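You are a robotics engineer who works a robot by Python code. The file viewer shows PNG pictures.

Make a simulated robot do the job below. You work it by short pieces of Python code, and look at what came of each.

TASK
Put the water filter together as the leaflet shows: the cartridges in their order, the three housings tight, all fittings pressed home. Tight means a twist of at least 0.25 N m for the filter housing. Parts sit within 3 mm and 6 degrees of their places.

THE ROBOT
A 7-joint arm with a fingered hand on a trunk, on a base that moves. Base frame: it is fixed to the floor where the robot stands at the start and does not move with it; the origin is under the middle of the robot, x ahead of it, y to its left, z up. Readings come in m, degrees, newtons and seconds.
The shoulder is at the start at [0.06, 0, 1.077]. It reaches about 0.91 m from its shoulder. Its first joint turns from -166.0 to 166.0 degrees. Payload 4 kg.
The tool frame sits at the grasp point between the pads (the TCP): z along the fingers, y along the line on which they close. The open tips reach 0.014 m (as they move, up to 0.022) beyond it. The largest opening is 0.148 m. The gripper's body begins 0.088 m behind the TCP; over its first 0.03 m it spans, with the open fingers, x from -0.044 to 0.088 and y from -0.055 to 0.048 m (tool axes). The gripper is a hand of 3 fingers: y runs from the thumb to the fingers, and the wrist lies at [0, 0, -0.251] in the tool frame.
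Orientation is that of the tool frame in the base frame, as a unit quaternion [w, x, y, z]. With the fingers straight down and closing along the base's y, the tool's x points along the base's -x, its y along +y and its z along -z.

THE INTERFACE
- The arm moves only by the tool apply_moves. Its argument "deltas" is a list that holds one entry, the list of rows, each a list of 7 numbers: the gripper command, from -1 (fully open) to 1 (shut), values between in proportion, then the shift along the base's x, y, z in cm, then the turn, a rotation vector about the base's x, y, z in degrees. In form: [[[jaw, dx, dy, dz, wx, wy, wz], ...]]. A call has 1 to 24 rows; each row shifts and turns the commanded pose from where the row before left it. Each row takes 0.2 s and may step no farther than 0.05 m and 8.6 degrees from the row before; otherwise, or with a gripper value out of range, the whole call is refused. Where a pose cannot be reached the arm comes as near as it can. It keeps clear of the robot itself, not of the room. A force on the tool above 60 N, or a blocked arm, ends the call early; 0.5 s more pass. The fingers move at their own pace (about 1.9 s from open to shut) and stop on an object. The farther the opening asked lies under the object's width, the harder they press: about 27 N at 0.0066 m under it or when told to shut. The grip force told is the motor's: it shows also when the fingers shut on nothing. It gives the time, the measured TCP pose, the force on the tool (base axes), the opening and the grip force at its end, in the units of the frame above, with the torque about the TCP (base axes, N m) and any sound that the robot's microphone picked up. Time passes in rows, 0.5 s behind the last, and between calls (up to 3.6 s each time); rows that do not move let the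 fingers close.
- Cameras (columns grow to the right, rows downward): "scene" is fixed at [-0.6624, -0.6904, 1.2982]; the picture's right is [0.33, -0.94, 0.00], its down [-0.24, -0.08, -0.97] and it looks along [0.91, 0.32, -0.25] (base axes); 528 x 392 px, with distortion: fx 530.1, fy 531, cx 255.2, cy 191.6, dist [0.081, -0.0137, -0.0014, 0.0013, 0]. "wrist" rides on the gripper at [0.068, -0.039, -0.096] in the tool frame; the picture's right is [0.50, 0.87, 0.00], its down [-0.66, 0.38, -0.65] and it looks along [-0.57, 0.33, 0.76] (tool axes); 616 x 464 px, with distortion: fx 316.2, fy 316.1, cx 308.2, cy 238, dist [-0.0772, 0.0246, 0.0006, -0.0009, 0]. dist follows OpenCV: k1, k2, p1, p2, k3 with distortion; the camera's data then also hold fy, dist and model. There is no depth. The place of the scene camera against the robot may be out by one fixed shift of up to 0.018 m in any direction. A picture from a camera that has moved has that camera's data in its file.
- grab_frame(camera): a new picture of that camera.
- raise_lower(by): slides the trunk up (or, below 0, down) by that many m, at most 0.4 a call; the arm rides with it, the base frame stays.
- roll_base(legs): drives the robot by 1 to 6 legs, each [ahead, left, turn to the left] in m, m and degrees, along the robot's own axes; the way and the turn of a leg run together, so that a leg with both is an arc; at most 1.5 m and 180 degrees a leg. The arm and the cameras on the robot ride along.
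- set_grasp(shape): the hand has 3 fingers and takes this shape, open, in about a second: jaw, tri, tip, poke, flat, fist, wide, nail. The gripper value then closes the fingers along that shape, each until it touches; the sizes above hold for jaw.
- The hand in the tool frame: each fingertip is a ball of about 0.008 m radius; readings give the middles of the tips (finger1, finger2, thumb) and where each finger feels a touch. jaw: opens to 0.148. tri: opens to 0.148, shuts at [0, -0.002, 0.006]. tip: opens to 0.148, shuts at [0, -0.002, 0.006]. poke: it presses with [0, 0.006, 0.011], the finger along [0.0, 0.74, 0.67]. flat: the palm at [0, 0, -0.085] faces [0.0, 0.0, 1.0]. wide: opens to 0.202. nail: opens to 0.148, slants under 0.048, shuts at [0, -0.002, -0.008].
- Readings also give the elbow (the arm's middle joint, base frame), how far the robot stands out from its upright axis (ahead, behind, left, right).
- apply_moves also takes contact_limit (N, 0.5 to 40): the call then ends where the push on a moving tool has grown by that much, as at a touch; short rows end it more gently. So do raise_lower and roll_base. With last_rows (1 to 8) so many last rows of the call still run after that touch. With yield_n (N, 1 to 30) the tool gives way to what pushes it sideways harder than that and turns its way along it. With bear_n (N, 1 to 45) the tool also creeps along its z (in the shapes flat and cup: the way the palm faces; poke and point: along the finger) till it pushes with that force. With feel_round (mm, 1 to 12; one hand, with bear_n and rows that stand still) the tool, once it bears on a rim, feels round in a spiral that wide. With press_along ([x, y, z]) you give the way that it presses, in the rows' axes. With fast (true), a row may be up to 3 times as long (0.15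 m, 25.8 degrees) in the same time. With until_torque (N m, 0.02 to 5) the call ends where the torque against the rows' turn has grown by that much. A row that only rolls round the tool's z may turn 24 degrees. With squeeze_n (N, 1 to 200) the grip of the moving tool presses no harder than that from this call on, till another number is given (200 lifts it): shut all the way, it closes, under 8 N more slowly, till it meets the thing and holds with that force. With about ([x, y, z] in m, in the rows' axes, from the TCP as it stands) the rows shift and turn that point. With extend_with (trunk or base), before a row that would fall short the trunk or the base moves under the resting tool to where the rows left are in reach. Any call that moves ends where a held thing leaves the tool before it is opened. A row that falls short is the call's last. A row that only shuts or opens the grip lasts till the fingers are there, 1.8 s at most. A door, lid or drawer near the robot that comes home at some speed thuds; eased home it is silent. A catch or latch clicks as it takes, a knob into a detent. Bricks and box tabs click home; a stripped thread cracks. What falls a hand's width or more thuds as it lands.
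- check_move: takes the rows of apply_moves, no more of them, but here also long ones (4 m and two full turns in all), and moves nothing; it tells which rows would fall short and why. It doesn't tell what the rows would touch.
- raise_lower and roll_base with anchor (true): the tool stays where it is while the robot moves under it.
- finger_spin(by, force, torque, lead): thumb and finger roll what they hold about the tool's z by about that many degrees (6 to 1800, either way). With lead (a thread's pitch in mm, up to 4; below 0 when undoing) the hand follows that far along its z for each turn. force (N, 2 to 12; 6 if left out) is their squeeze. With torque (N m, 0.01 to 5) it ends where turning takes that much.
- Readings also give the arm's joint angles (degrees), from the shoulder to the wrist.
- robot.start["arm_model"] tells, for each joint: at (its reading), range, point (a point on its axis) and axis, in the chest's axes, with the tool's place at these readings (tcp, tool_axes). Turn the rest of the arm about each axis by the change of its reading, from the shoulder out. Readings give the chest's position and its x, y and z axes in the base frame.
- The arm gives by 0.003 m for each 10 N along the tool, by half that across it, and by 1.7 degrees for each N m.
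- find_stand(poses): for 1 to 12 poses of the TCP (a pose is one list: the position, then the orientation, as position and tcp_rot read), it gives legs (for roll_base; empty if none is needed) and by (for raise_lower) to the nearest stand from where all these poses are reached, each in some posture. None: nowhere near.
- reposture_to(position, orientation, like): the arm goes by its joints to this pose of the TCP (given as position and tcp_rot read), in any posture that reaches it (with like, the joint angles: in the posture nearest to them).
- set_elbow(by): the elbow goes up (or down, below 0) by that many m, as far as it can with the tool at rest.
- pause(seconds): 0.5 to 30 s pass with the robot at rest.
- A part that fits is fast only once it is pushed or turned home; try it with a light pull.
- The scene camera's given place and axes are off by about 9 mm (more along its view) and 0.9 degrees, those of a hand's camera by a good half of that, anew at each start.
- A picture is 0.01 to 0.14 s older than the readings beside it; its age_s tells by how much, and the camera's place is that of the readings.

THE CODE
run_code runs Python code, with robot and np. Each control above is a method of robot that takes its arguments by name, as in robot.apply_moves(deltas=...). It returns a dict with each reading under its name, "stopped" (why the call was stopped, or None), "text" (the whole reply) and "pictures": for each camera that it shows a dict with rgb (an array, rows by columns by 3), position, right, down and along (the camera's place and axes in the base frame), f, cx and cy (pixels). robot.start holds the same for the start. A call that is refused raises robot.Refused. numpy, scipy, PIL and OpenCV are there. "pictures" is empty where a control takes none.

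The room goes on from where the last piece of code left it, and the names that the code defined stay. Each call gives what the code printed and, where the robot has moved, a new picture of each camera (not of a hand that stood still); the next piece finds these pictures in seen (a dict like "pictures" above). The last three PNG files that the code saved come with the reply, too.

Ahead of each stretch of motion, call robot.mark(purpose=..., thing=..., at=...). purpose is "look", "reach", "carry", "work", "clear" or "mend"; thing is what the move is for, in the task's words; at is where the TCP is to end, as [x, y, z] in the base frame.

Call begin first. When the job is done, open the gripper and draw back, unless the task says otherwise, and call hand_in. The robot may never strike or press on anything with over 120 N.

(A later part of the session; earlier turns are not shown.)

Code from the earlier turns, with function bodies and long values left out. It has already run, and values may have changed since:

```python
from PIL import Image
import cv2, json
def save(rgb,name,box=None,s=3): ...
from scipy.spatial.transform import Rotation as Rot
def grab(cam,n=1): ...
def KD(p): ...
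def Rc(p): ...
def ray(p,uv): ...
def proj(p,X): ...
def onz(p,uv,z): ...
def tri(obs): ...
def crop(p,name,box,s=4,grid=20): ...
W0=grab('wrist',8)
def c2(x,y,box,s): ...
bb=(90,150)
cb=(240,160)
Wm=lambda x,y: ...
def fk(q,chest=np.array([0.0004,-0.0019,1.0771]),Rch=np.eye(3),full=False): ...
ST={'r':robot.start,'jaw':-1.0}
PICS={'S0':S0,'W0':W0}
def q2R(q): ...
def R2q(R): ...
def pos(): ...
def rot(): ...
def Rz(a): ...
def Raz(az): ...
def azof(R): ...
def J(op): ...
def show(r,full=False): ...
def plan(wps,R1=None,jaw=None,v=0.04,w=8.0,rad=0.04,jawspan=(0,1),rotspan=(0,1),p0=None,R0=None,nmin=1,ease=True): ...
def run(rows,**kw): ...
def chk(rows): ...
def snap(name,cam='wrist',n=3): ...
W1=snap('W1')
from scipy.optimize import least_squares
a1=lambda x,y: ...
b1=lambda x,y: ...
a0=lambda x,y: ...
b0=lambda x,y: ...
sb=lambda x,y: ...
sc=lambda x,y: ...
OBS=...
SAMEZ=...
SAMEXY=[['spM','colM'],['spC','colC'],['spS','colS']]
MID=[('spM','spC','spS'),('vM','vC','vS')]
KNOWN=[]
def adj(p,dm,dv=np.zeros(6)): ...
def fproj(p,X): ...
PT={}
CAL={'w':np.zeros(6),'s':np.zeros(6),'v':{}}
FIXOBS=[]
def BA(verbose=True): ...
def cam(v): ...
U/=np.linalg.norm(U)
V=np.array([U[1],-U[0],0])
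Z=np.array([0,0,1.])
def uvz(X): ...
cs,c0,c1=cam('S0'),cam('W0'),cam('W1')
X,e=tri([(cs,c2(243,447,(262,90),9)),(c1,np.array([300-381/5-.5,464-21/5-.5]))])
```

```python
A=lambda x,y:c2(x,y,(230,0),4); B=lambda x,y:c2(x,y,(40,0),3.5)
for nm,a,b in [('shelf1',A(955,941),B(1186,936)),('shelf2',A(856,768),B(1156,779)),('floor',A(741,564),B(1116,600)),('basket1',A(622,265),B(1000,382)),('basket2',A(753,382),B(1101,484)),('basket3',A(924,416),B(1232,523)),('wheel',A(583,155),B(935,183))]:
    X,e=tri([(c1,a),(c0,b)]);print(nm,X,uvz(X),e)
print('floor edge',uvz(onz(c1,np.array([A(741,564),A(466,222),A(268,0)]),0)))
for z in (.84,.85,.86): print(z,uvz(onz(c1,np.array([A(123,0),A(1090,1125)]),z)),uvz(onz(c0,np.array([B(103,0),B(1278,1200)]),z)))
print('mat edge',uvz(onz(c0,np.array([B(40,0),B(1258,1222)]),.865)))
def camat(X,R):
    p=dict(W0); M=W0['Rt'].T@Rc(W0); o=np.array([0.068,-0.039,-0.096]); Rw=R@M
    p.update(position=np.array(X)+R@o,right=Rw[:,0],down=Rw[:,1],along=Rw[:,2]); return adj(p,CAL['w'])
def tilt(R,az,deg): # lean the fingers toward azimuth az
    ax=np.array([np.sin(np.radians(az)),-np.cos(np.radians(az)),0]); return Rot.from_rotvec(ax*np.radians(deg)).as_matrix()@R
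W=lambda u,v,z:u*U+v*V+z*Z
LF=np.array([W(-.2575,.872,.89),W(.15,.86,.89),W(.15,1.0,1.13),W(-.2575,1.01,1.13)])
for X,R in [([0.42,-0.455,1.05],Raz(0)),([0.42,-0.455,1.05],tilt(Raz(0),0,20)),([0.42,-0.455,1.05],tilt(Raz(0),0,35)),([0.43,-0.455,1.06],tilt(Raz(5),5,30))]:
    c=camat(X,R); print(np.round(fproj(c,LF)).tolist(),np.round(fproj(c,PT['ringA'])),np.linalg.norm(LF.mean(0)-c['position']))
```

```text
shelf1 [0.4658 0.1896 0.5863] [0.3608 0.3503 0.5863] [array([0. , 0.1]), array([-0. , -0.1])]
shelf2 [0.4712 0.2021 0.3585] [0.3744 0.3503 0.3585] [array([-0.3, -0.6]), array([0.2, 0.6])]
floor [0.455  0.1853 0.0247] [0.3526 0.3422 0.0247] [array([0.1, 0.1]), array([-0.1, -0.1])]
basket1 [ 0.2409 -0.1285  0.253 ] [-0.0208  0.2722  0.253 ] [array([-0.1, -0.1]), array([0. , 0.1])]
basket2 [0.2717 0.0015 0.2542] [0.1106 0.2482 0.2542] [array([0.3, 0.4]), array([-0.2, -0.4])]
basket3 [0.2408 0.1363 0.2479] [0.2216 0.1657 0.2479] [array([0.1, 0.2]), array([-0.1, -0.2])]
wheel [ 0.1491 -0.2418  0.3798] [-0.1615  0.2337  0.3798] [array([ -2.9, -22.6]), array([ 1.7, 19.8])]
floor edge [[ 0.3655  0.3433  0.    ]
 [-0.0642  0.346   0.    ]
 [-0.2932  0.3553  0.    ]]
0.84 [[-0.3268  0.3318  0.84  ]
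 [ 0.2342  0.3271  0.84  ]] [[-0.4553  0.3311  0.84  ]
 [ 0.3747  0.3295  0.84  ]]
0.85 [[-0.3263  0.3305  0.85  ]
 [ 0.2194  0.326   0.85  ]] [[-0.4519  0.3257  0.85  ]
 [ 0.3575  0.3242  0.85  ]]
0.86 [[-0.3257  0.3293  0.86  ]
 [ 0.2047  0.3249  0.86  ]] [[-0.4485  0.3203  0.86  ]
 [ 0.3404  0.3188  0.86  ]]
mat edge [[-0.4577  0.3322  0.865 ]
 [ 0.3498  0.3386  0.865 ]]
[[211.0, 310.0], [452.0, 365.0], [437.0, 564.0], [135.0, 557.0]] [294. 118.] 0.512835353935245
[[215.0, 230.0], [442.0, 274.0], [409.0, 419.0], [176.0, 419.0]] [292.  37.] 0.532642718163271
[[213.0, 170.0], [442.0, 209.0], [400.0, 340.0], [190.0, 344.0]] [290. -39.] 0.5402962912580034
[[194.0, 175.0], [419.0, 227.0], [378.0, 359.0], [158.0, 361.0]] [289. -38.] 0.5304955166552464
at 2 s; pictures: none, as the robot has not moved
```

```python
def circ(c,r,n=72): t=np.linspace(0,2*np.pi,n,endpoint=False); return np.array(c)+r*np.c_[np.cos(t),np.sin(t),0*t]
from scipy.ndimage import map_coordinates
def samp(img,uv): return map_coordinates(img,[uv[...,1],uv[...,0]],order=1,mode='nearest')
def ortho(v,c,z,half=0.04,res=0.0001):
    p=cam(v); n=int(2*half/res); g=(np.arange(n)-n/2+.5)*res
    X=np.array([c[0],c[1],z])-g[None,:,None]*U-g[:,None,None]*V   # picture: up = +V (away from robot), right = -U
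    uv=fproj(p,X).astype(np.float32)
    return cv2.remap(p['rgb'],uv[...,0],uv[...,1],cv2.INTER_CUBIC)
def radial(v,c,rs):
    p=cam(v); g=p['rgb'].astype(float).mean(2); return np.array([samp(g,fproj(p,circ(c,r))).mean() for r in rs])
rs=np.arange(0.016,0.032,0.001)
print(np.c_[rs*1000,radial('W1',PT['ringA'],rs),radial('W1',PT['colM'],rs)].round(0).T)
tgt=W(-0.10,0.052,0)[:2]-np.array([0.0018,-0.0003]); th=np.radians(-23.7)
d=Rz(11.85)[:2,:2]@tgt/(np.sin(th/2)/(th/2)); print(d)
robot.mark(purpose='reach',thing='first O-ring',at=[0.56,-0.465,0.88])
r=robot.roll_base(legs=[[float(d[0]),float(d[1]),-23.7]],anchor=True); show(r,True)
```

```text
[[ 16.  17.  18.  19.  20.  21.  22.  23.  24.  25.  26.  27.  28.  29.  30.  31.]
 [126. 125. 124. 123. 121. 119. 113. 103.  86.  65.  45.  35.  41.  58.  79.  96.]
 [107. 104.  99.  99. 108. 132. 162. 183. 187. 178. 168. 163. 161. 161. 162. 163.]]
[ 0.0287 -0.1094]
time: 5.7
position: [0.2117, -0.3635, 1.1125]
tcp_rot: [-0.003, 0.069, 0.998, -0.002]
wrist_force: [0.0, -0.5, 0.6]
ft_torque: [0.01, -0.02, -0.02]
opening: 0.1479
grasp_force: 0.2
shape: jaw
fingertips: [[0.0717, 0.0409, 0.0056], [-0.0709, 0.0405, 0.0058], [-0.0003, -0.0818, 0.0061]]
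joint angles: [-24.6, -22.1, -43.5, 119.3, -15.6, 77.6, -118.9]
elbow: [-0.042, -0.1618, 1.3998]
trunk travel left (down, up): [-0.511, 0.079]
robot x, y, heading: [0.006, -0.1095, -23.8]
stands out: [0.358, 0.338, 0.343, 0.262]
chest position: [0.0046, -0.1116, 1.0755]
chest axes: [[0.9172, -0.3985, 0.0005], [0.3985, 0.9172, 0.0001], [-0.0005, 0.0001, 1.0]]
at 6 s; pictures: scene, wrist
```

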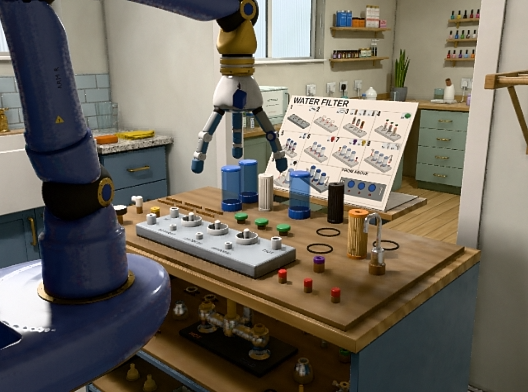

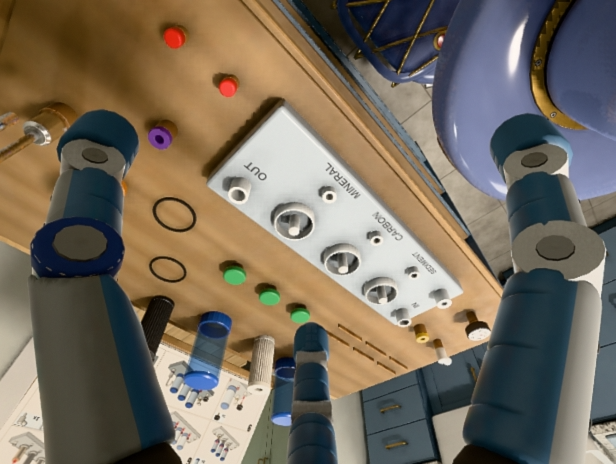

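```python
W2=snap('W2',n=2)
def overlay(v,names,fn,box=(0,0,616,464),s=2.5,circs=[],grid=50):
    p=cam(v); im=crop(p,fn,box,s,grid)
    f=lambda uv:tuple(np.round(((uv-np.array(box[:2])+.5)*s-.5)*16).astype(int).tolist())
    for n in names:
        X=PT[n] if isinstance(n,str) else np.array(n)
        if (X-p['position'])@p['along']>0.01:
            uv=fproj(p,X)
            if np.abs(uv).max()<2000: cv2.circle(im,f(uv),32,(255,0,255),-1,cv2.LINE_AA,4)
    for c,r in circs:
        for uv in fproj(p,circ(c,r,36)):
            if np.abs(uv).max()<2000: cv2.circle(im,f(uv),18,(0,255,255),-1,cv2.LINE_AA,4)
    Image.fromarray(im).save(fn)
# shift of W2 against prediction from W1, by patch matching
def match(va,vb,n,half=0.012):
    a=ortho(va,PT[n],PT[n][2],half,0.0002);b=ortho(vb,PT[n],PT[n][2],half+0.006,0.0002)
    m=cv2.matchTemplate(b,a,cv2.TM_CCOEFF_NORMED);_,mx,_,(x,y)=cv2.minMaxLoc(m)
    return -(x-30)*0.2,-(y-30)*0.2,round(mx,2)
for n in ['OUT','vM','vC','vS','r1','r2','purple','g3']: print(n,match('W1','W2',n))
for X,R in [([0.53,-0.455,1.07],tilt(Raz(5),5,20)),([0.53,-0.455,1.07],tilt(Raz(5),5,28)),([0.55,-0.455,1.07],tilt(Raz(8),8,28))]:
    c=camat(X,R); print(np.round(fproj(c,LF)).tolist(),np.round(fproj(c,PT['ringB'])),np.linalg.norm(LF.mean(0)-c['position']))
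rows=plan([[0.55,-0.455,1.075]],tilt(Raz(8),8,26)); print(len(rows),chk(rows))
r=run(rows); W3=snap('W3',n=4)
im=crop(W3,'a.png',(100,130,520,464),3.6,0); Image.fromarray(im[::-1,::-1]).save('a.png')
```

```text
OUT (-0.6000000000000001, 1.0, 0.99)
vM (-0.4, 0.8, 0.99)
vC (-0.2, 0.8, 0.99)
vS (0.2, 1.0, 0.99)
r1 (-0.6000000000000001, 0.8, 0.99)
r2 (-0.8, 1.0, 0.99)
purple (-0.8, 1.0, 0.98)
g3 (0.0, 1.8, 0.96)
[[178.0, 158.0], [443.0, 241.0], [400.0, 407.0], [115.0, 401.0]] [294.  30.] 0.43113182802599476
[[174.0, 128.0], [443.0, 208.0], [395.0, 365.0], [127.0, 365.0]] [293. -11.] 0.4344965679618481
[[158.0, 109.0], [436.0, 205.0], [385.0, 366.0], [101.0, 365.0]] [293. -43.] 0.41520023699727193
11 every row is in reach
t 8.2 pos [0.5511, -0.4551, 1.0718] az 7.9 tilt 26.1 F [0.0, 0.6, 0.3] T [0.01, 0.02, 0.0] op 0.1479 gf 0.1 stopped None
    fingertips: [[0.0717, 0.0409, 0.0056], [-0.0709, 0.0405, 0.0058], [-0.0003, -0.0818, 0.0061]]
    joint angles: [-10.6, 33.6, -44.5, 79.5, 49.5, 67.4, -134.2]
    joints allow a turn about the tool's z of: [310.0, -40.0]
at 8 s; pictures: scene, wrist, a.png
```

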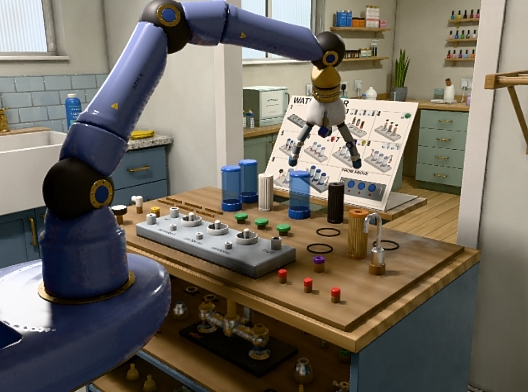

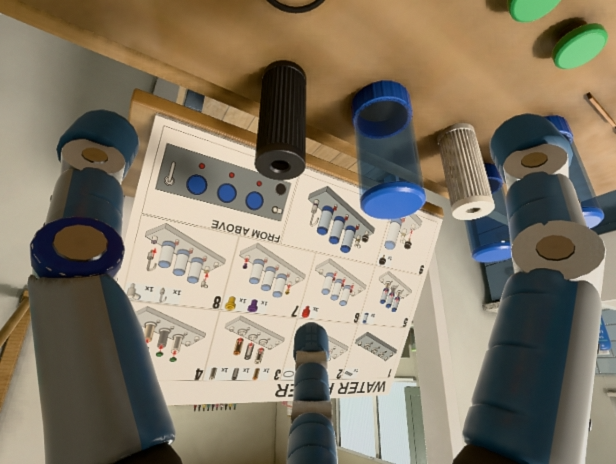

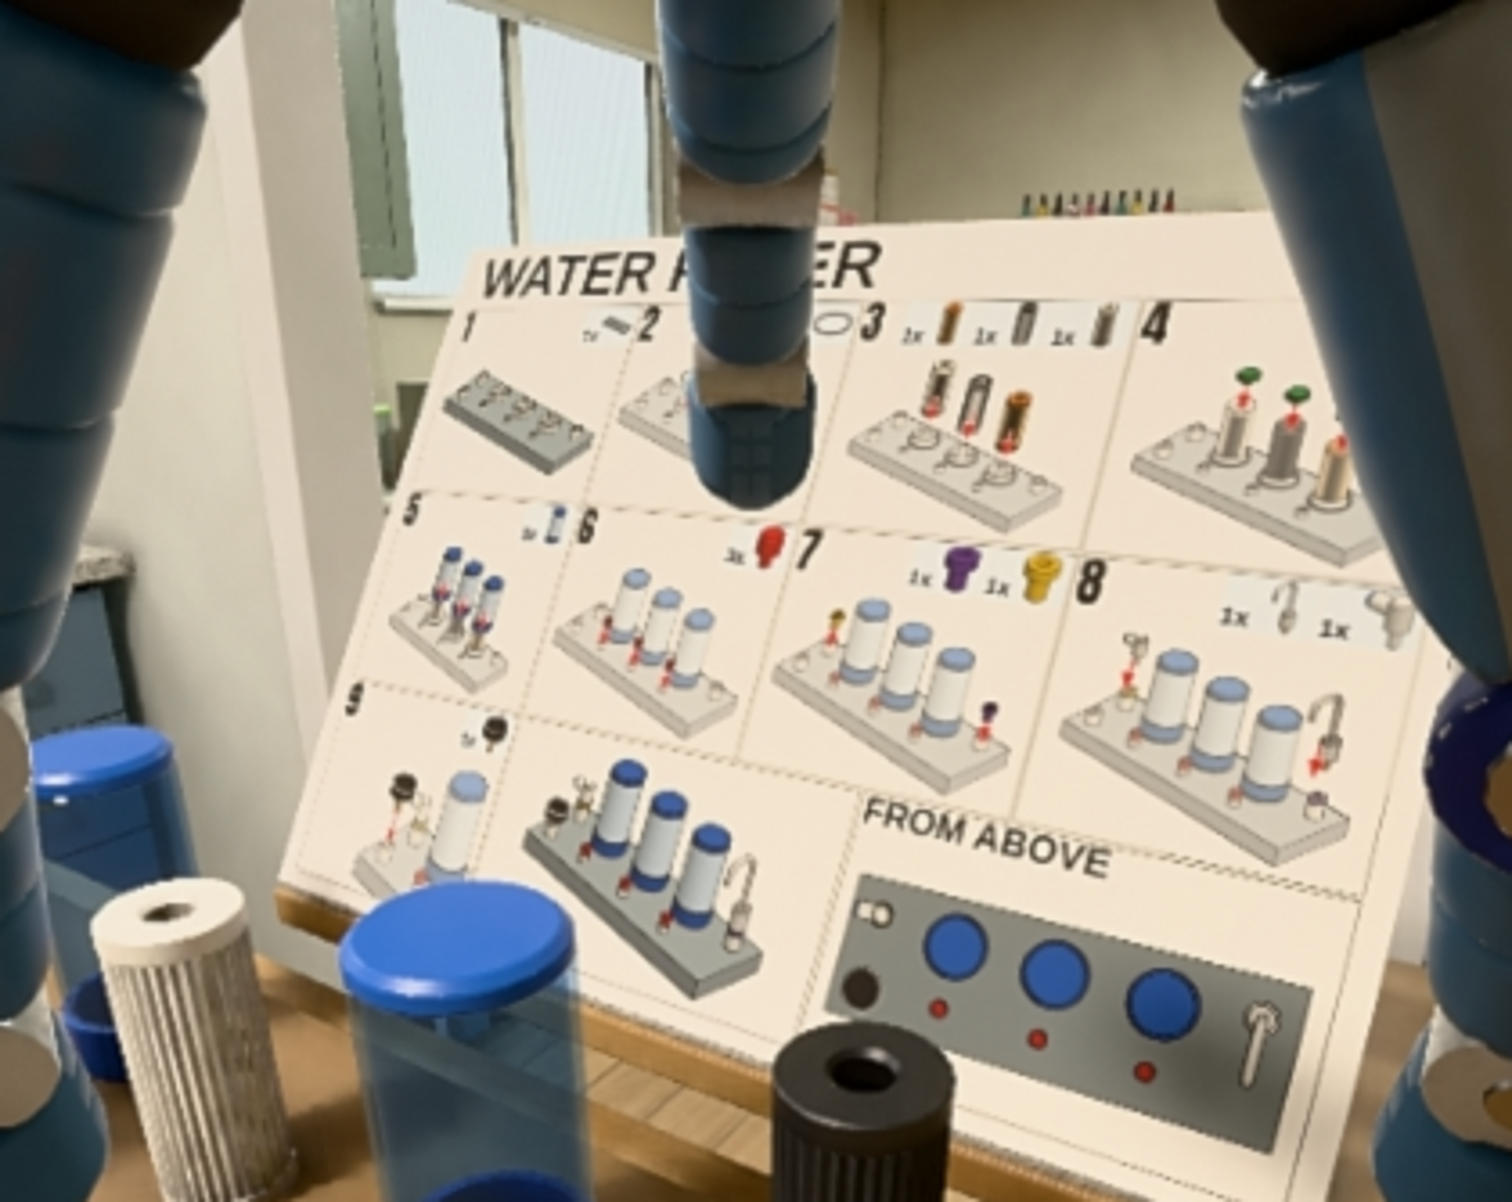

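```python
f3=lambda x,y:np.array([520-x/3.6-.5,464-y/3.6-.5])
src=np.float32([f3(862,874),f3(1313,988),f3(1274,1154),f3(824,1007)])
K,D=KD(W3); und=cv2.undistort(W3['rgb'],K,D); su=cv2.undistortPoints(src.reshape(-1,1,2),K,D,P=K).reshape(-1,2)
H=cv2.getPerspectiveTransform(su,np.float32([[100,100],[1300,100],[1300,500],[100,500]]))
Image.fromarray(cv2.warpPerspective(und,H,(1400,600),flags=cv2.INTER_CUBIC)).save('a.png')
im=crop(W3,'b.png',(125,200,410,385),5.5,0); Image.fromarray(im[::-1,::-1]).save('b.png')
crop(W3,'c.png',(230,0,616,270),4,20)
```

```text
at 8 s; pictures: a.png, b.png, c.png
```

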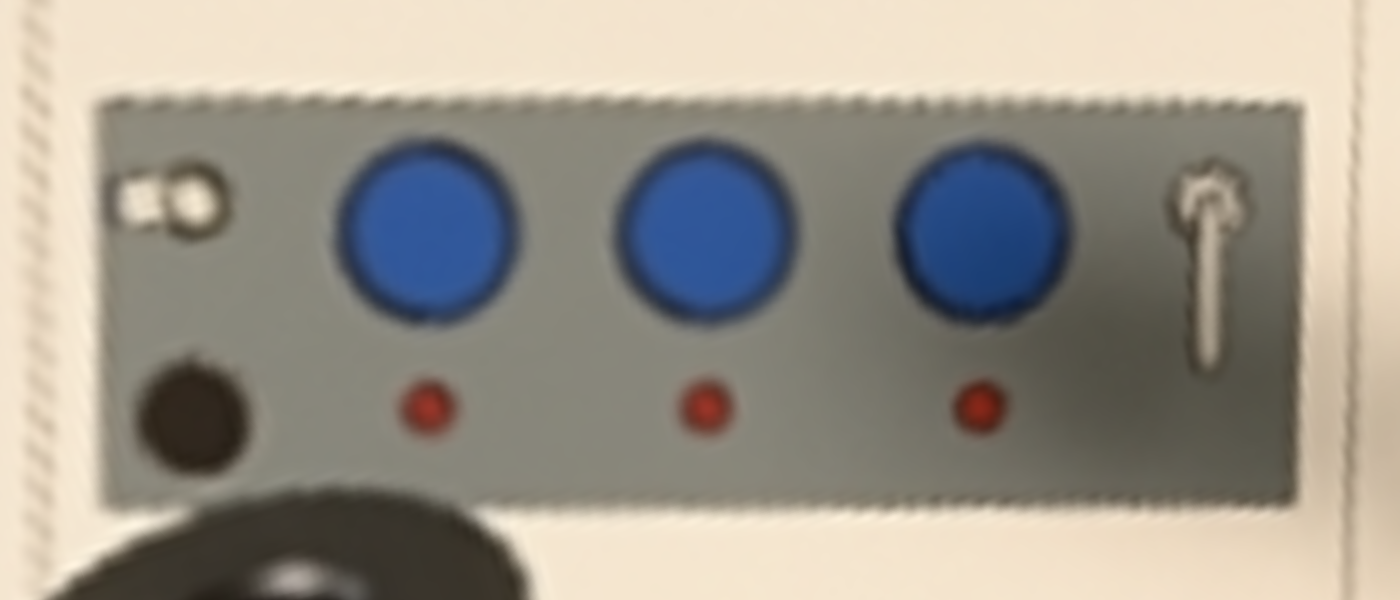

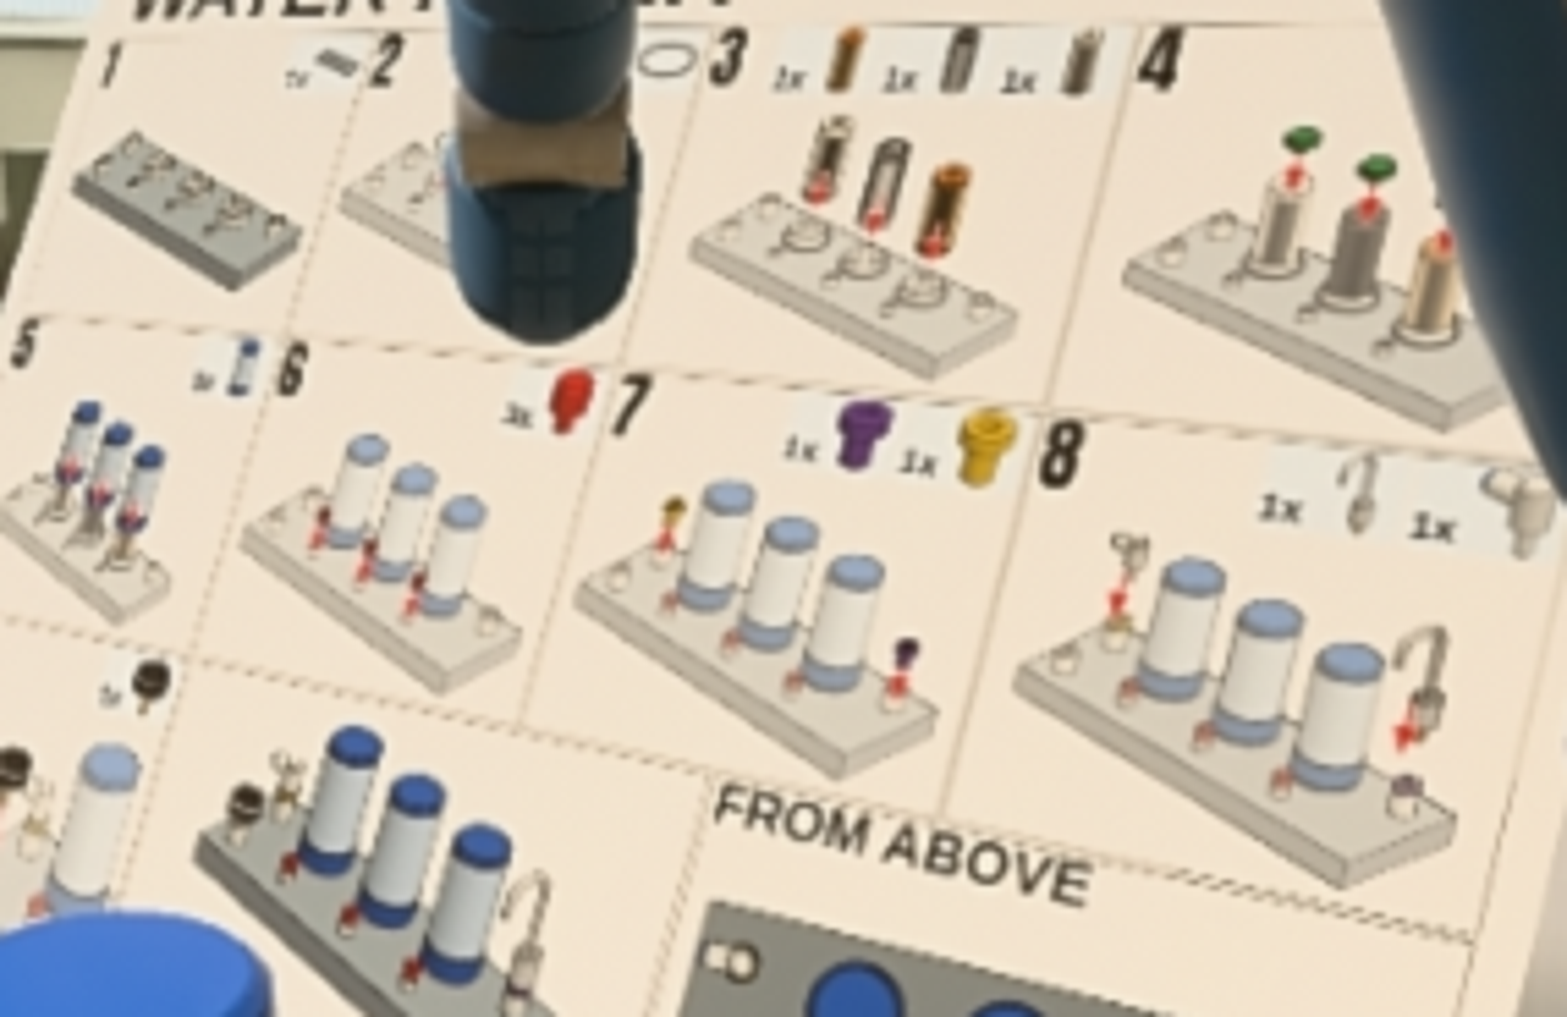

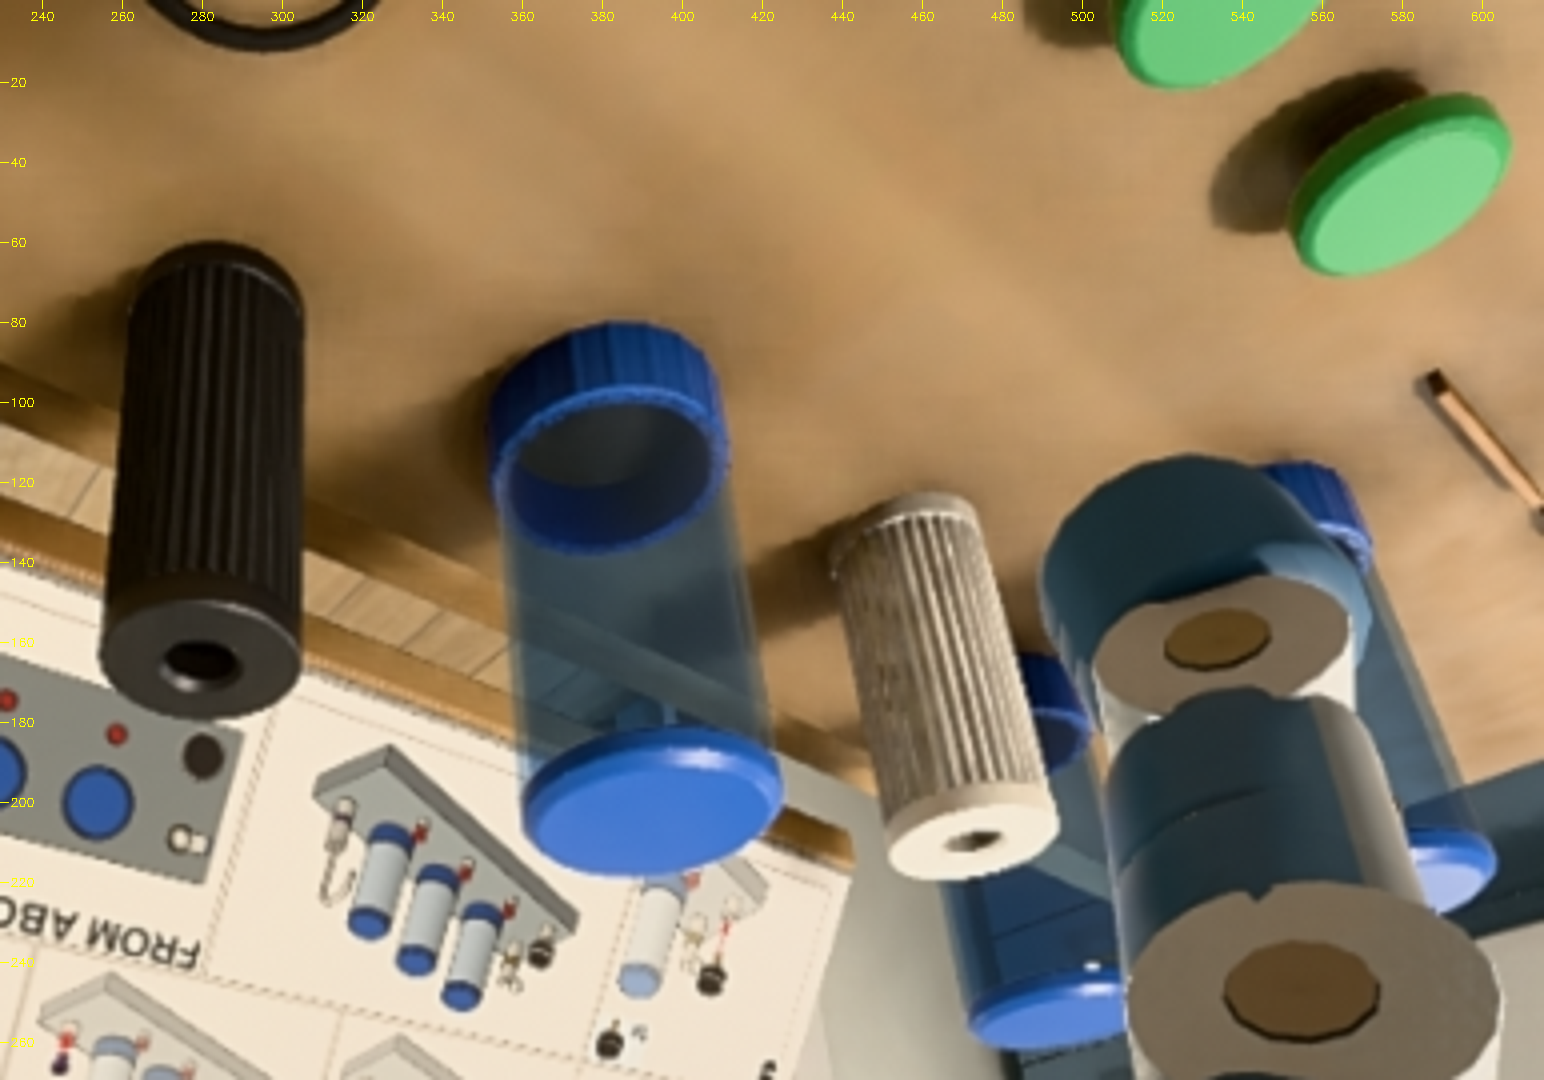

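```python
C3=lambda x,y:c2(x,y,(230,0),4)
OBS['W3']={'black':C3(201,663),'white':C3(974,840),'h3':C3(654,812),'g2':C3(1402,197)}
BA(False); print({n:PT[n] for n in ['ringB','black','white','h3','spM']},CAL['w'])
r=robot.set_grasp(shape='nail'); show(r); ST['jaw']=-1
B=PT['ringB']
rows=plan([[B[0]-0.004,B[1],1.0],[B[0],B[1],0.935]],Raz(-45),jaw=J(0.078),rotspan=(0,0.75),jawspan=(0,.8),v=0.03); print(len(rows),chk(rows))
r=run(rows); W4=snap('W4',n=2)
overlay('W4',list(PT),'a.png',circs=[(PT['ringB'],0.027)])
```

```text
{'ringB': array([ 0.5661, -0.4423,  0.8796]), 'black': array([ 0.6881, -0.4537,  0.9734]), 'white': array([ 0.7118, -0.2282,  0.9734]), 'h3': array([ 0.7024, -0.3334,  0.9856]), 'spM': array([ 0.3583, -0.3075,  0.9379])} [ 0.0002 -0.0012 -0.0078 -0.0243  0.0227 -0.0489]
t 9.1 pos [0.5511, -0.4551, 1.072] az 7.8 tilt 26.2 F [-0.4, 0.8, 0.0] T [-0.01, -0.02, 0.01] op 0.1479 gf 0.1 stopped None
    fingertips: [[0.0717, 0.0409, 0.0056], [-0.0709, 0.0405, 0.0058], [-0.0003, -0.0818, 0.0061]]
    joint angles: [-10.7, 33.5, -44.4, 79.7, 49.5, 67.2, -134.4]
12 every row is in reach
t 12.1 pos [0.5657, -0.4422, 0.937] az -44.9 tilt 0.3 F [0.0, -0.1, -0.4] T [-0.02, 0.01, 0.02] op 0.0781 gf 0.0 stopped None
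    fingertips: [[0.0413, 0.0228, 0.0068], [-0.0412, 0.0243, 0.006], [0.0003, -0.0466, 0.0065]]
    joint angles: [-16.9, 59.1, -54.1, 62.7, 45.5, 78.0, -69.1]
    joints allow a turn about the tool's z of: [250.0, -110.0]
at 12 s; pictures: scene, wrist, a.png
```

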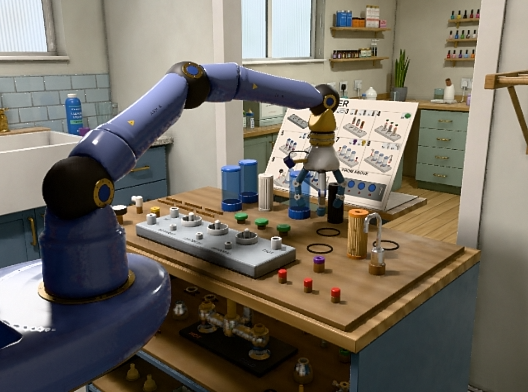

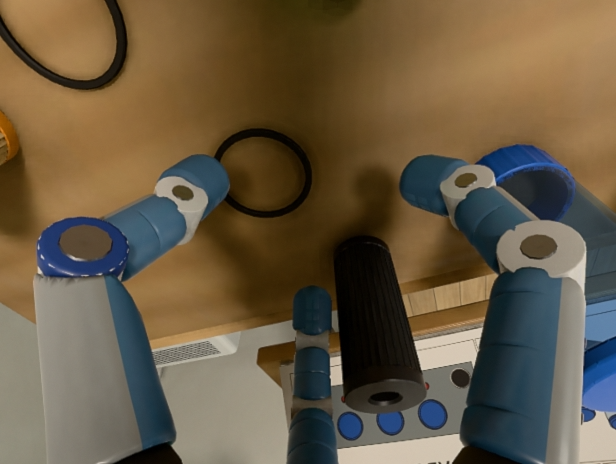

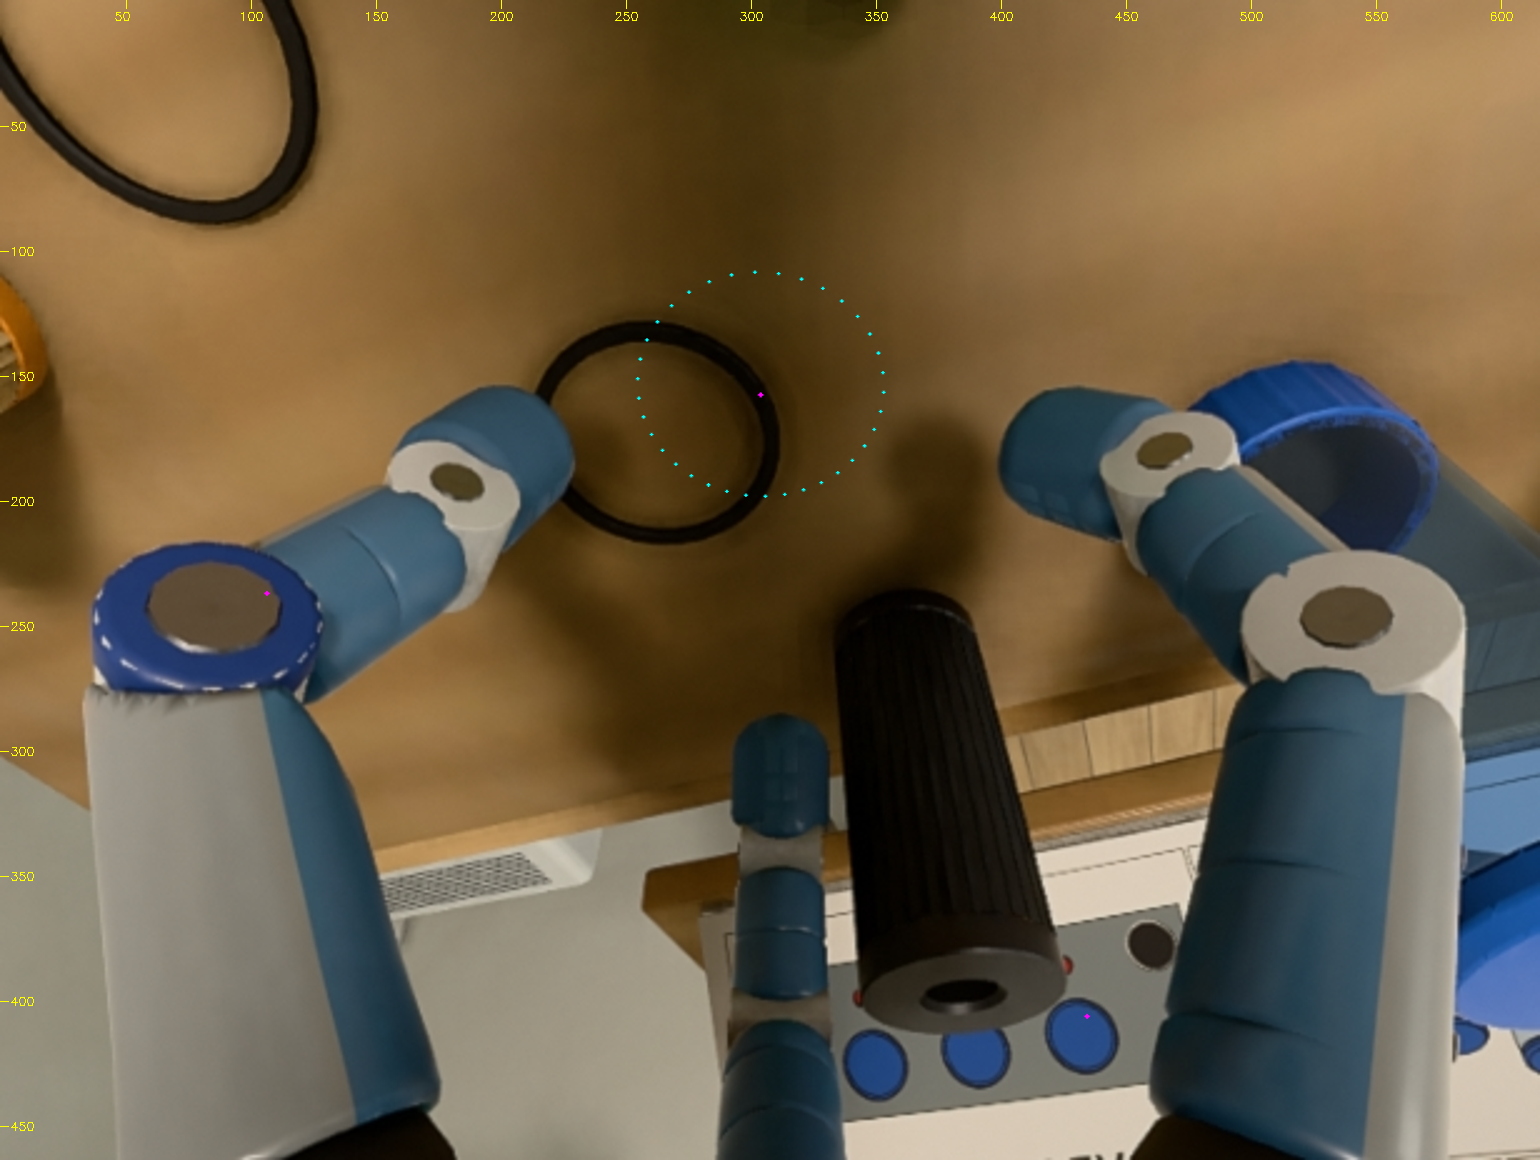

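```python
w3=OBS.pop('W3'); PT.clear(); CAL.update(w=np.zeros(6),s=np.zeros(6),v={}); BA(False)
for n in ['black','white','h3','h1','h2','g1','g2','g3','ringB']: print(n,PT[n],fproj(cam('W3'),PT[n]),w3.get(n),fproj(cam('W4'),PT[n]))
```

```text
black [ 0.659  -0.4622  0.9632] [284.237  163.4578] [279.75 165.25] [409.9455 384.7993]
white [ 0.7014 -0.2603  0.9632] [471.5544 206.2779] [473.  209.5] [1893.8594  169.6498]
h3 [ 0.6701 -0.3642  0.9824] [392.7014 199.2798] [393.  202.5] [688.0765 358.0538]
h1 [ 0.6822 -0.1649  0.9824] [566.5654 221.475 ] None [24001478.3949 -4990918.6036]
h2 [ 0.7725 -0.1825  0.9824] [494.8633 250.4974] None [26438.9795   254.8715]
g1 [ 0.5693 -0.2348  0.8858] [576.5535  48.7036] None [ 2115.7136 -1505.1224]
g2 [ 0.541  -0.2991  0.8858] [535.3148  -3.6217] [580.    48.75] [ 632.534  -245.5367]
g3 [ 0.5125 -0.3638  0.8858] [477.3191 -76.6383] None [364.6443 -82.836 ]
ringB [ 0.5595 -0.4656  0.8669] [295.867  -33.6038] None [273.0314 166.9324]
at 12 s; pictures: none, as the robot has not moved
```

```python
def fitc(v,c,r,mode='edge',win=0.002,n=72,iters=4,fixr=False,arc=None,sign=0,ch=None,fn=None,z=None):
    """fit a level circle near centre c, radius r.  mode: edge (strongest step) or line (dark line)"""
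    p=cam(v); img=p.get('f32',p['rgb']).astype(float); c=np.array(c,float).copy()
    if z is not None: c[2]=z
    t=np.linspace(0,2*np.pi,n,endpoint=False)
    if arc is not None: t=np.concatenate([np.radians(np.linspace(a,b,max(6,int(n*(b-a)/360)))) for a,b in np.reshape(arc,(-1,2))])
    d=np.c_[np.cos(t),np.sin(t),0*t]; px=np.linalg.norm(c-p['position'])/p['f']
    for it in range(iters):
        w=max(win*(0.6**it),1.6*px); s=np.linspace(-w,w,41)
        X=c+d[:,None,:]*(r+s)[None,:,None]; uv=fproj(p,X); e=px*0.7
        def S(off):
            q=fproj(p,c+d[:,None,:]*(r+s+off)[None,:,None]); return np.stack([samp(img[...,k],q) for k in range(3)],-1)
        if mode=='line':
            g=(S(.0012).mean(-1)+S(-.0012).mean(-1)+S(.0006).mean(-1)+S(-.0006).mean(-1)+S(0).mean(-1)); sc_=-g; q=np.ptp(g,axis=1)/5
        else:
            G=S(e)-S(-e)
            sc_=np.linalg.norm(G,axis=-1) if (sign==0 and ch is None) else (G@(np.ones(3)/3 if ch is None else np.array(ch,float)))*(sign or 1); q=sc_.max(1)
        k=sc_.argmax(1); ok=(k>0)&(k<40)&(q>6)&(uv[:,20,0]>2)&(uv[:,20,0]<img.shape[1]-3)&(uv[:,20,1]>2)&(uv[:,20,1]<img.shape[0]-3)
        if ok.sum()<6: return None
        Pp=(c+d*(r+s[k])[:,None])[ok]
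        f=lambda x:np.linalg.norm(Pp[:,:2]-x[:2],axis=1)-(r if fixr else x[2])
        so=least_squares(f,[c[0],c[1],r],loss='cauchy',f_scale=px*.3,x_scale=.001); c[:2]=so.x[:2]
        if not fixr: r=so.x[2]
    er=f(so.x); inl=np.abs(er)<px*.7
    return dict(c=c,r=r,uv=fproj(p,c),n=int(inl.sum()),rms=float(np.sqrt(np.mean(er[inl]**2))*1000),pts=Pp)
def pf(f): return None if f is None else 'c %s r %.2f n %d rms %.2f uv %s'%(np.round(f['c'],4),f['r']*1000,f['n'],f['rms'],np.round(f['uv'],1))
w3['g1']=w3.pop('g2'); OBS['W3']=w3
c=onz(cam('W4'),(263,174),0.867); f=fitc('W4',c,0.027,'line',win=.004); print(pf(f))
OBS['W4']={'ringB':f['uv'],'black':Wm(963,994)}
f=fitc('W4',PT['ringC'],0.027,'line',win=.008); print(pf(f))
for n in ('ringA','ringB'):
    f=fitc('W1',PT[n],0.027,'line'); print(n,pf(f),OBS['W1'][n]); OBS['W1'][n]=f['uv']
BA()
```

```text
None
Traceback (most recent call last):
  File "code18", line 30, in <module>
    OBS['W4']={'ringB':f['uv'],'black':Wm(963,994)}
                       ~^^^^^^
TypeError: 'NoneType' object is not subscriptable
at 12 s; pictures: none, as the robot has not moved
```

```python
def fitring(v,c,win=.004,r=0.027,hw=.0018):
    a=fitc(v,c,r+hw,sign=1,win=win); b=fitc(v,c,r-hw,sign=-1,win=win)
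    cc=(a['c']+b['c'])/2
    return dict(c=cc,r=(a['r']+b['r'])/2,uv=fproj(cam(v),cc),n=min(a['n'],b['n']),rms=max(a['rms'],b['rms']),w=a['r']-b['r'])
c=onz(cam('W4'),(263,174),0.867); f=fitring('W4',c); print(pf(f),f['w'])
OBS['W4']={'ringB':f['uv'],'black':Wm(963,994)}
f=fitring('W4',PT['ringC']+[-.003,-.004,0],win=.008); print(pf(f),f['w'])
for n in ('ringA','ringB'):
    f=fitring('W1',PT[n]); print(n,pf(f),OBS['W1'][n],f['w']); OBS['W1'][n]=f['uv']
BA()
```

```text
c [ 0.5591 -0.4752  0.867 ] r 27.64 n 54 rms 0.19 uv [261.8 176.8] 0.004851626768163787
c [ 0.5088 -0.6122  0.8669] r 26.14 n 13 rms 0.32 uv [ 91.6 249.4] 0.005071614778787446
ringA c [ 0.4454 -0.4681  0.8669] r 27.29 n 70 rms 0.39 uv [174.5 216.6] [174.3 215.5] 0.004768813881944299
ringB c [ 0.561  -0.4651  0.8669] r 27.16 n 66 rms 0.58 uv [167.9 270.9] [167.5 270.3] 0.00526503847778919
w [-1.1542 -4.4287 -5.2476] [-0.4382 -0.2827 -0.4593] sd [1.7987 2.5762 1.8519] [0.1522 0.1541 0.1554]
s [-3.6622  2.7845  2.9183] [-0.251   0.905   0.4389]
W0 [0.3 0.2 0.3] [ 0.   -0.08 -0.02]
W1 [-0.4 -0.5 -0.1] [-0.03 -0.01  0.02]
W3 [-0.   0.1 -0.1] [ 0.02  0.01 -0.  ]
W4 [ 0.1  0.1 -0.1] [0.   0.01 0.02]
W0 rms 0.19 {}
W1 rms 0.14 {}
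S0 rms 0.15 {}
W3 rms 0.03 {}
W4 rms 0.02 {}
GP [ 0.4073 -0.0698  0.9214] [2.1 2.6 3.3]
IN [ 0.4709 -0.0981  0.9215] [2.2 2.6 3.3]
OUT [ 0.3382 -0.3994  0.9215] [1.5 1.5 3.3]
black [ 0.6439 -0.4684  0.9706] [1.7 1.8 3.2]
colC [ 0.394  -0.2454  0.9147] [1.6 2.  3.3]
colM [ 0.3578 -0.3272  0.9148] [1.5 1.7 3.3]
colS [ 0.4305 -0.1638  0.9148] [1.8 2.3 3.3]
g1 [ 0.5597 -0.242   0.8926] [1.7 2.2 3.5]
g2 [ 0.5315 -0.3054  0.8926] [1.7 2.  3.5]
g3 [ 0.5029 -0.3693  0.8926] [1.6 1.8 3.5]
gauge [0.4607 0.0518 0.9145] [2.7 3.3 3.5]
h1 [ 0.6697 -0.1736  0.9894] [3.3 2.6 3.2]
h2 [ 0.76   -0.1911  0.9893] [3.8 2.8 3.2]
h3 [ 0.6563 -0.3704  0.9894] [2.1 2.  3.2]
orange [ 0.4179 -0.5542  0.9705] [3.5 1.5 3.2]
purple [ 0.3176 -0.494   0.898 ] [1.3 1.4 3.4]
r1 [ 0.2433 -0.4391  0.8938] [1.2 1.4 3.5]
r2 [ 0.2187 -0.4936  0.8938] [1.2 1.4 3.5]
r3 [ 0.1943 -0.5487  0.8938] [1.2 1.4 3.5]
ringA [ 0.4375 -0.4722  0.8723] [1.3 1.5 3.4]
ringB [ 0.5527 -0.4695  0.8723] [1.5 1.5 3.4]
ringC [ 0.5023 -0.6082  0.8723] [3.  1.5 3.5]
spC [ 0.3941 -0.2454  0.9272] [1.6 2.  3.3]
spM [ 0.3577 -0.3271  0.9272] [1.5 1.7 3.3]
spS [ 0.4304 -0.1638  0.9272] [1.8 2.2 3.3]
vC [ 0.3444 -0.2219  0.9115] [1.6 2.  3.3]
vM [ 0.3081 -0.304   0.9115] [1.5 1.7 3.3]
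vS [ 0.3806 -0.1398  0.9115] [1.9 2.3 3.3]
white [ 0.6886 -0.268   0.9705] [2.  2.3 3.2]
yellow [ 0.5334 -0.0095  0.8964] [3.1 3.4 3.6]
at 12 s; pictures: none, as the robot has not moved
```

```python
B=PT['ringB']
rows=plan([[B[0],B[1],0.915],[B[0],B[1],0.898]],None,jaw=J(0.072),v=0.015,rad=.015)
r=run(rows); W5=snap('W5',n=2); S5=snap('S5','scene',1)
f=fitring('W5',B); print(pf(f),f['w'])
overlay('W5',['ringB','black'],'a.png',circs=[(PT['ringB'],0.027)])
crop(S5,'b.png',(270,120,380,260),8)
```

```text
t 13.6 pos [0.5532, -0.4699, 0.899] az -44.9 tilt 0.3 F [-0.7, 1.2, 0.3] T [0.01, -0.01, 0.01] op 0.0712 gf 0.0 stopped None
    fingertips: [[0.0386, 0.0222, 0.0067], [-0.038, 0.0214, 0.0046], [0.0, -0.0442, 0.0055]]
    joint angles: [-14.0, 62.7, -53.7, 63.6, 48.1, 74.7, -73.2]
    joints allow a turn about the tool's z of: [250.0, -140.0]
Traceback (most recent call last):
  File "code20", line 5, in <module>
    f=fitring('W5',B); print(pf(f),f['w'])
  File "code19", line 4, in fitring
    cc=(a['c']+b['c'])/2
        ~^^^^^
TypeError: 'NoneType' object is not subscriptable
at 14 s; pictures: scene, wrist
```

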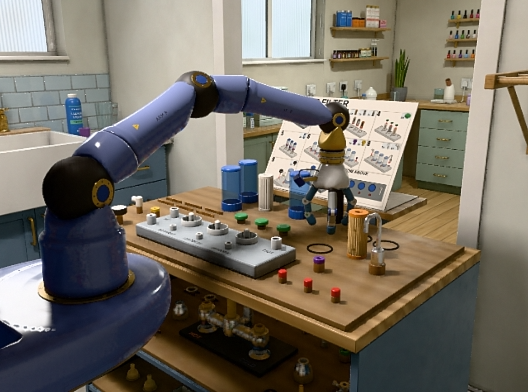

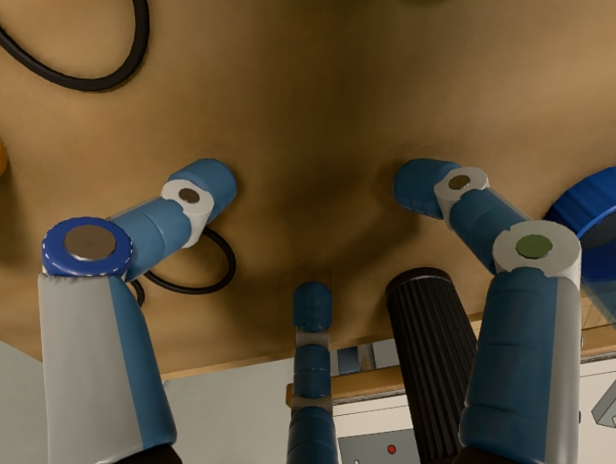

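```python
overlay('W5',['ringB','black','ringC','ringA'],'a.png',circs=[(PT['ringB'],0.027),(PT['ringA'],0.027),(PT['ringC'],0.027)])
overlay('S5',['ringB'],'b.png',(270,150,410,280),9,circs=[(PT['ringB'],0.027)],grid=20)
print(ST['r']['text'])
```

```text
time: 13.6
position: [0.5532, -0.4699, 0.899]
tcp_rot: [-0.002, 0.608, 0.794, 0.001]
wrist_force: [-0.7, 1.2, 0.3]
ft_torque: [0.01, -0.01, 0.01]
opening: 0.0712
grasp_force: 0.0
shape: nail
fingertips: [[0.0386, 0.0222, 0.0067], [-0.038, 0.0214, 0.0046], [0.0, -0.0442, 0.0055]]
joint angles: [-14.0, 62.7, -53.7, 63.6, 48.1, 74.7, -73.2]
elbow: [0.3577, -0.2149, 1.2129]
joints allow a turn about the tool's z of: [250.0, -140.0]
trunk travel left (down, up): [-0.511, 0.079]
robot x, y, heading: [0.006, -0.1094, -23.8]
stands out: [0.719, 0.338, 0.343, 0.262]
chest position: [0.0064, -0.1114, 1.0756]
chest axes: [[0.9173, -0.3982, -0.0001], [0.3982, 0.9173, 0.0], [0.0001, 0.0, 1.0]]
at 14 s; pictures: a.png, b.png
```

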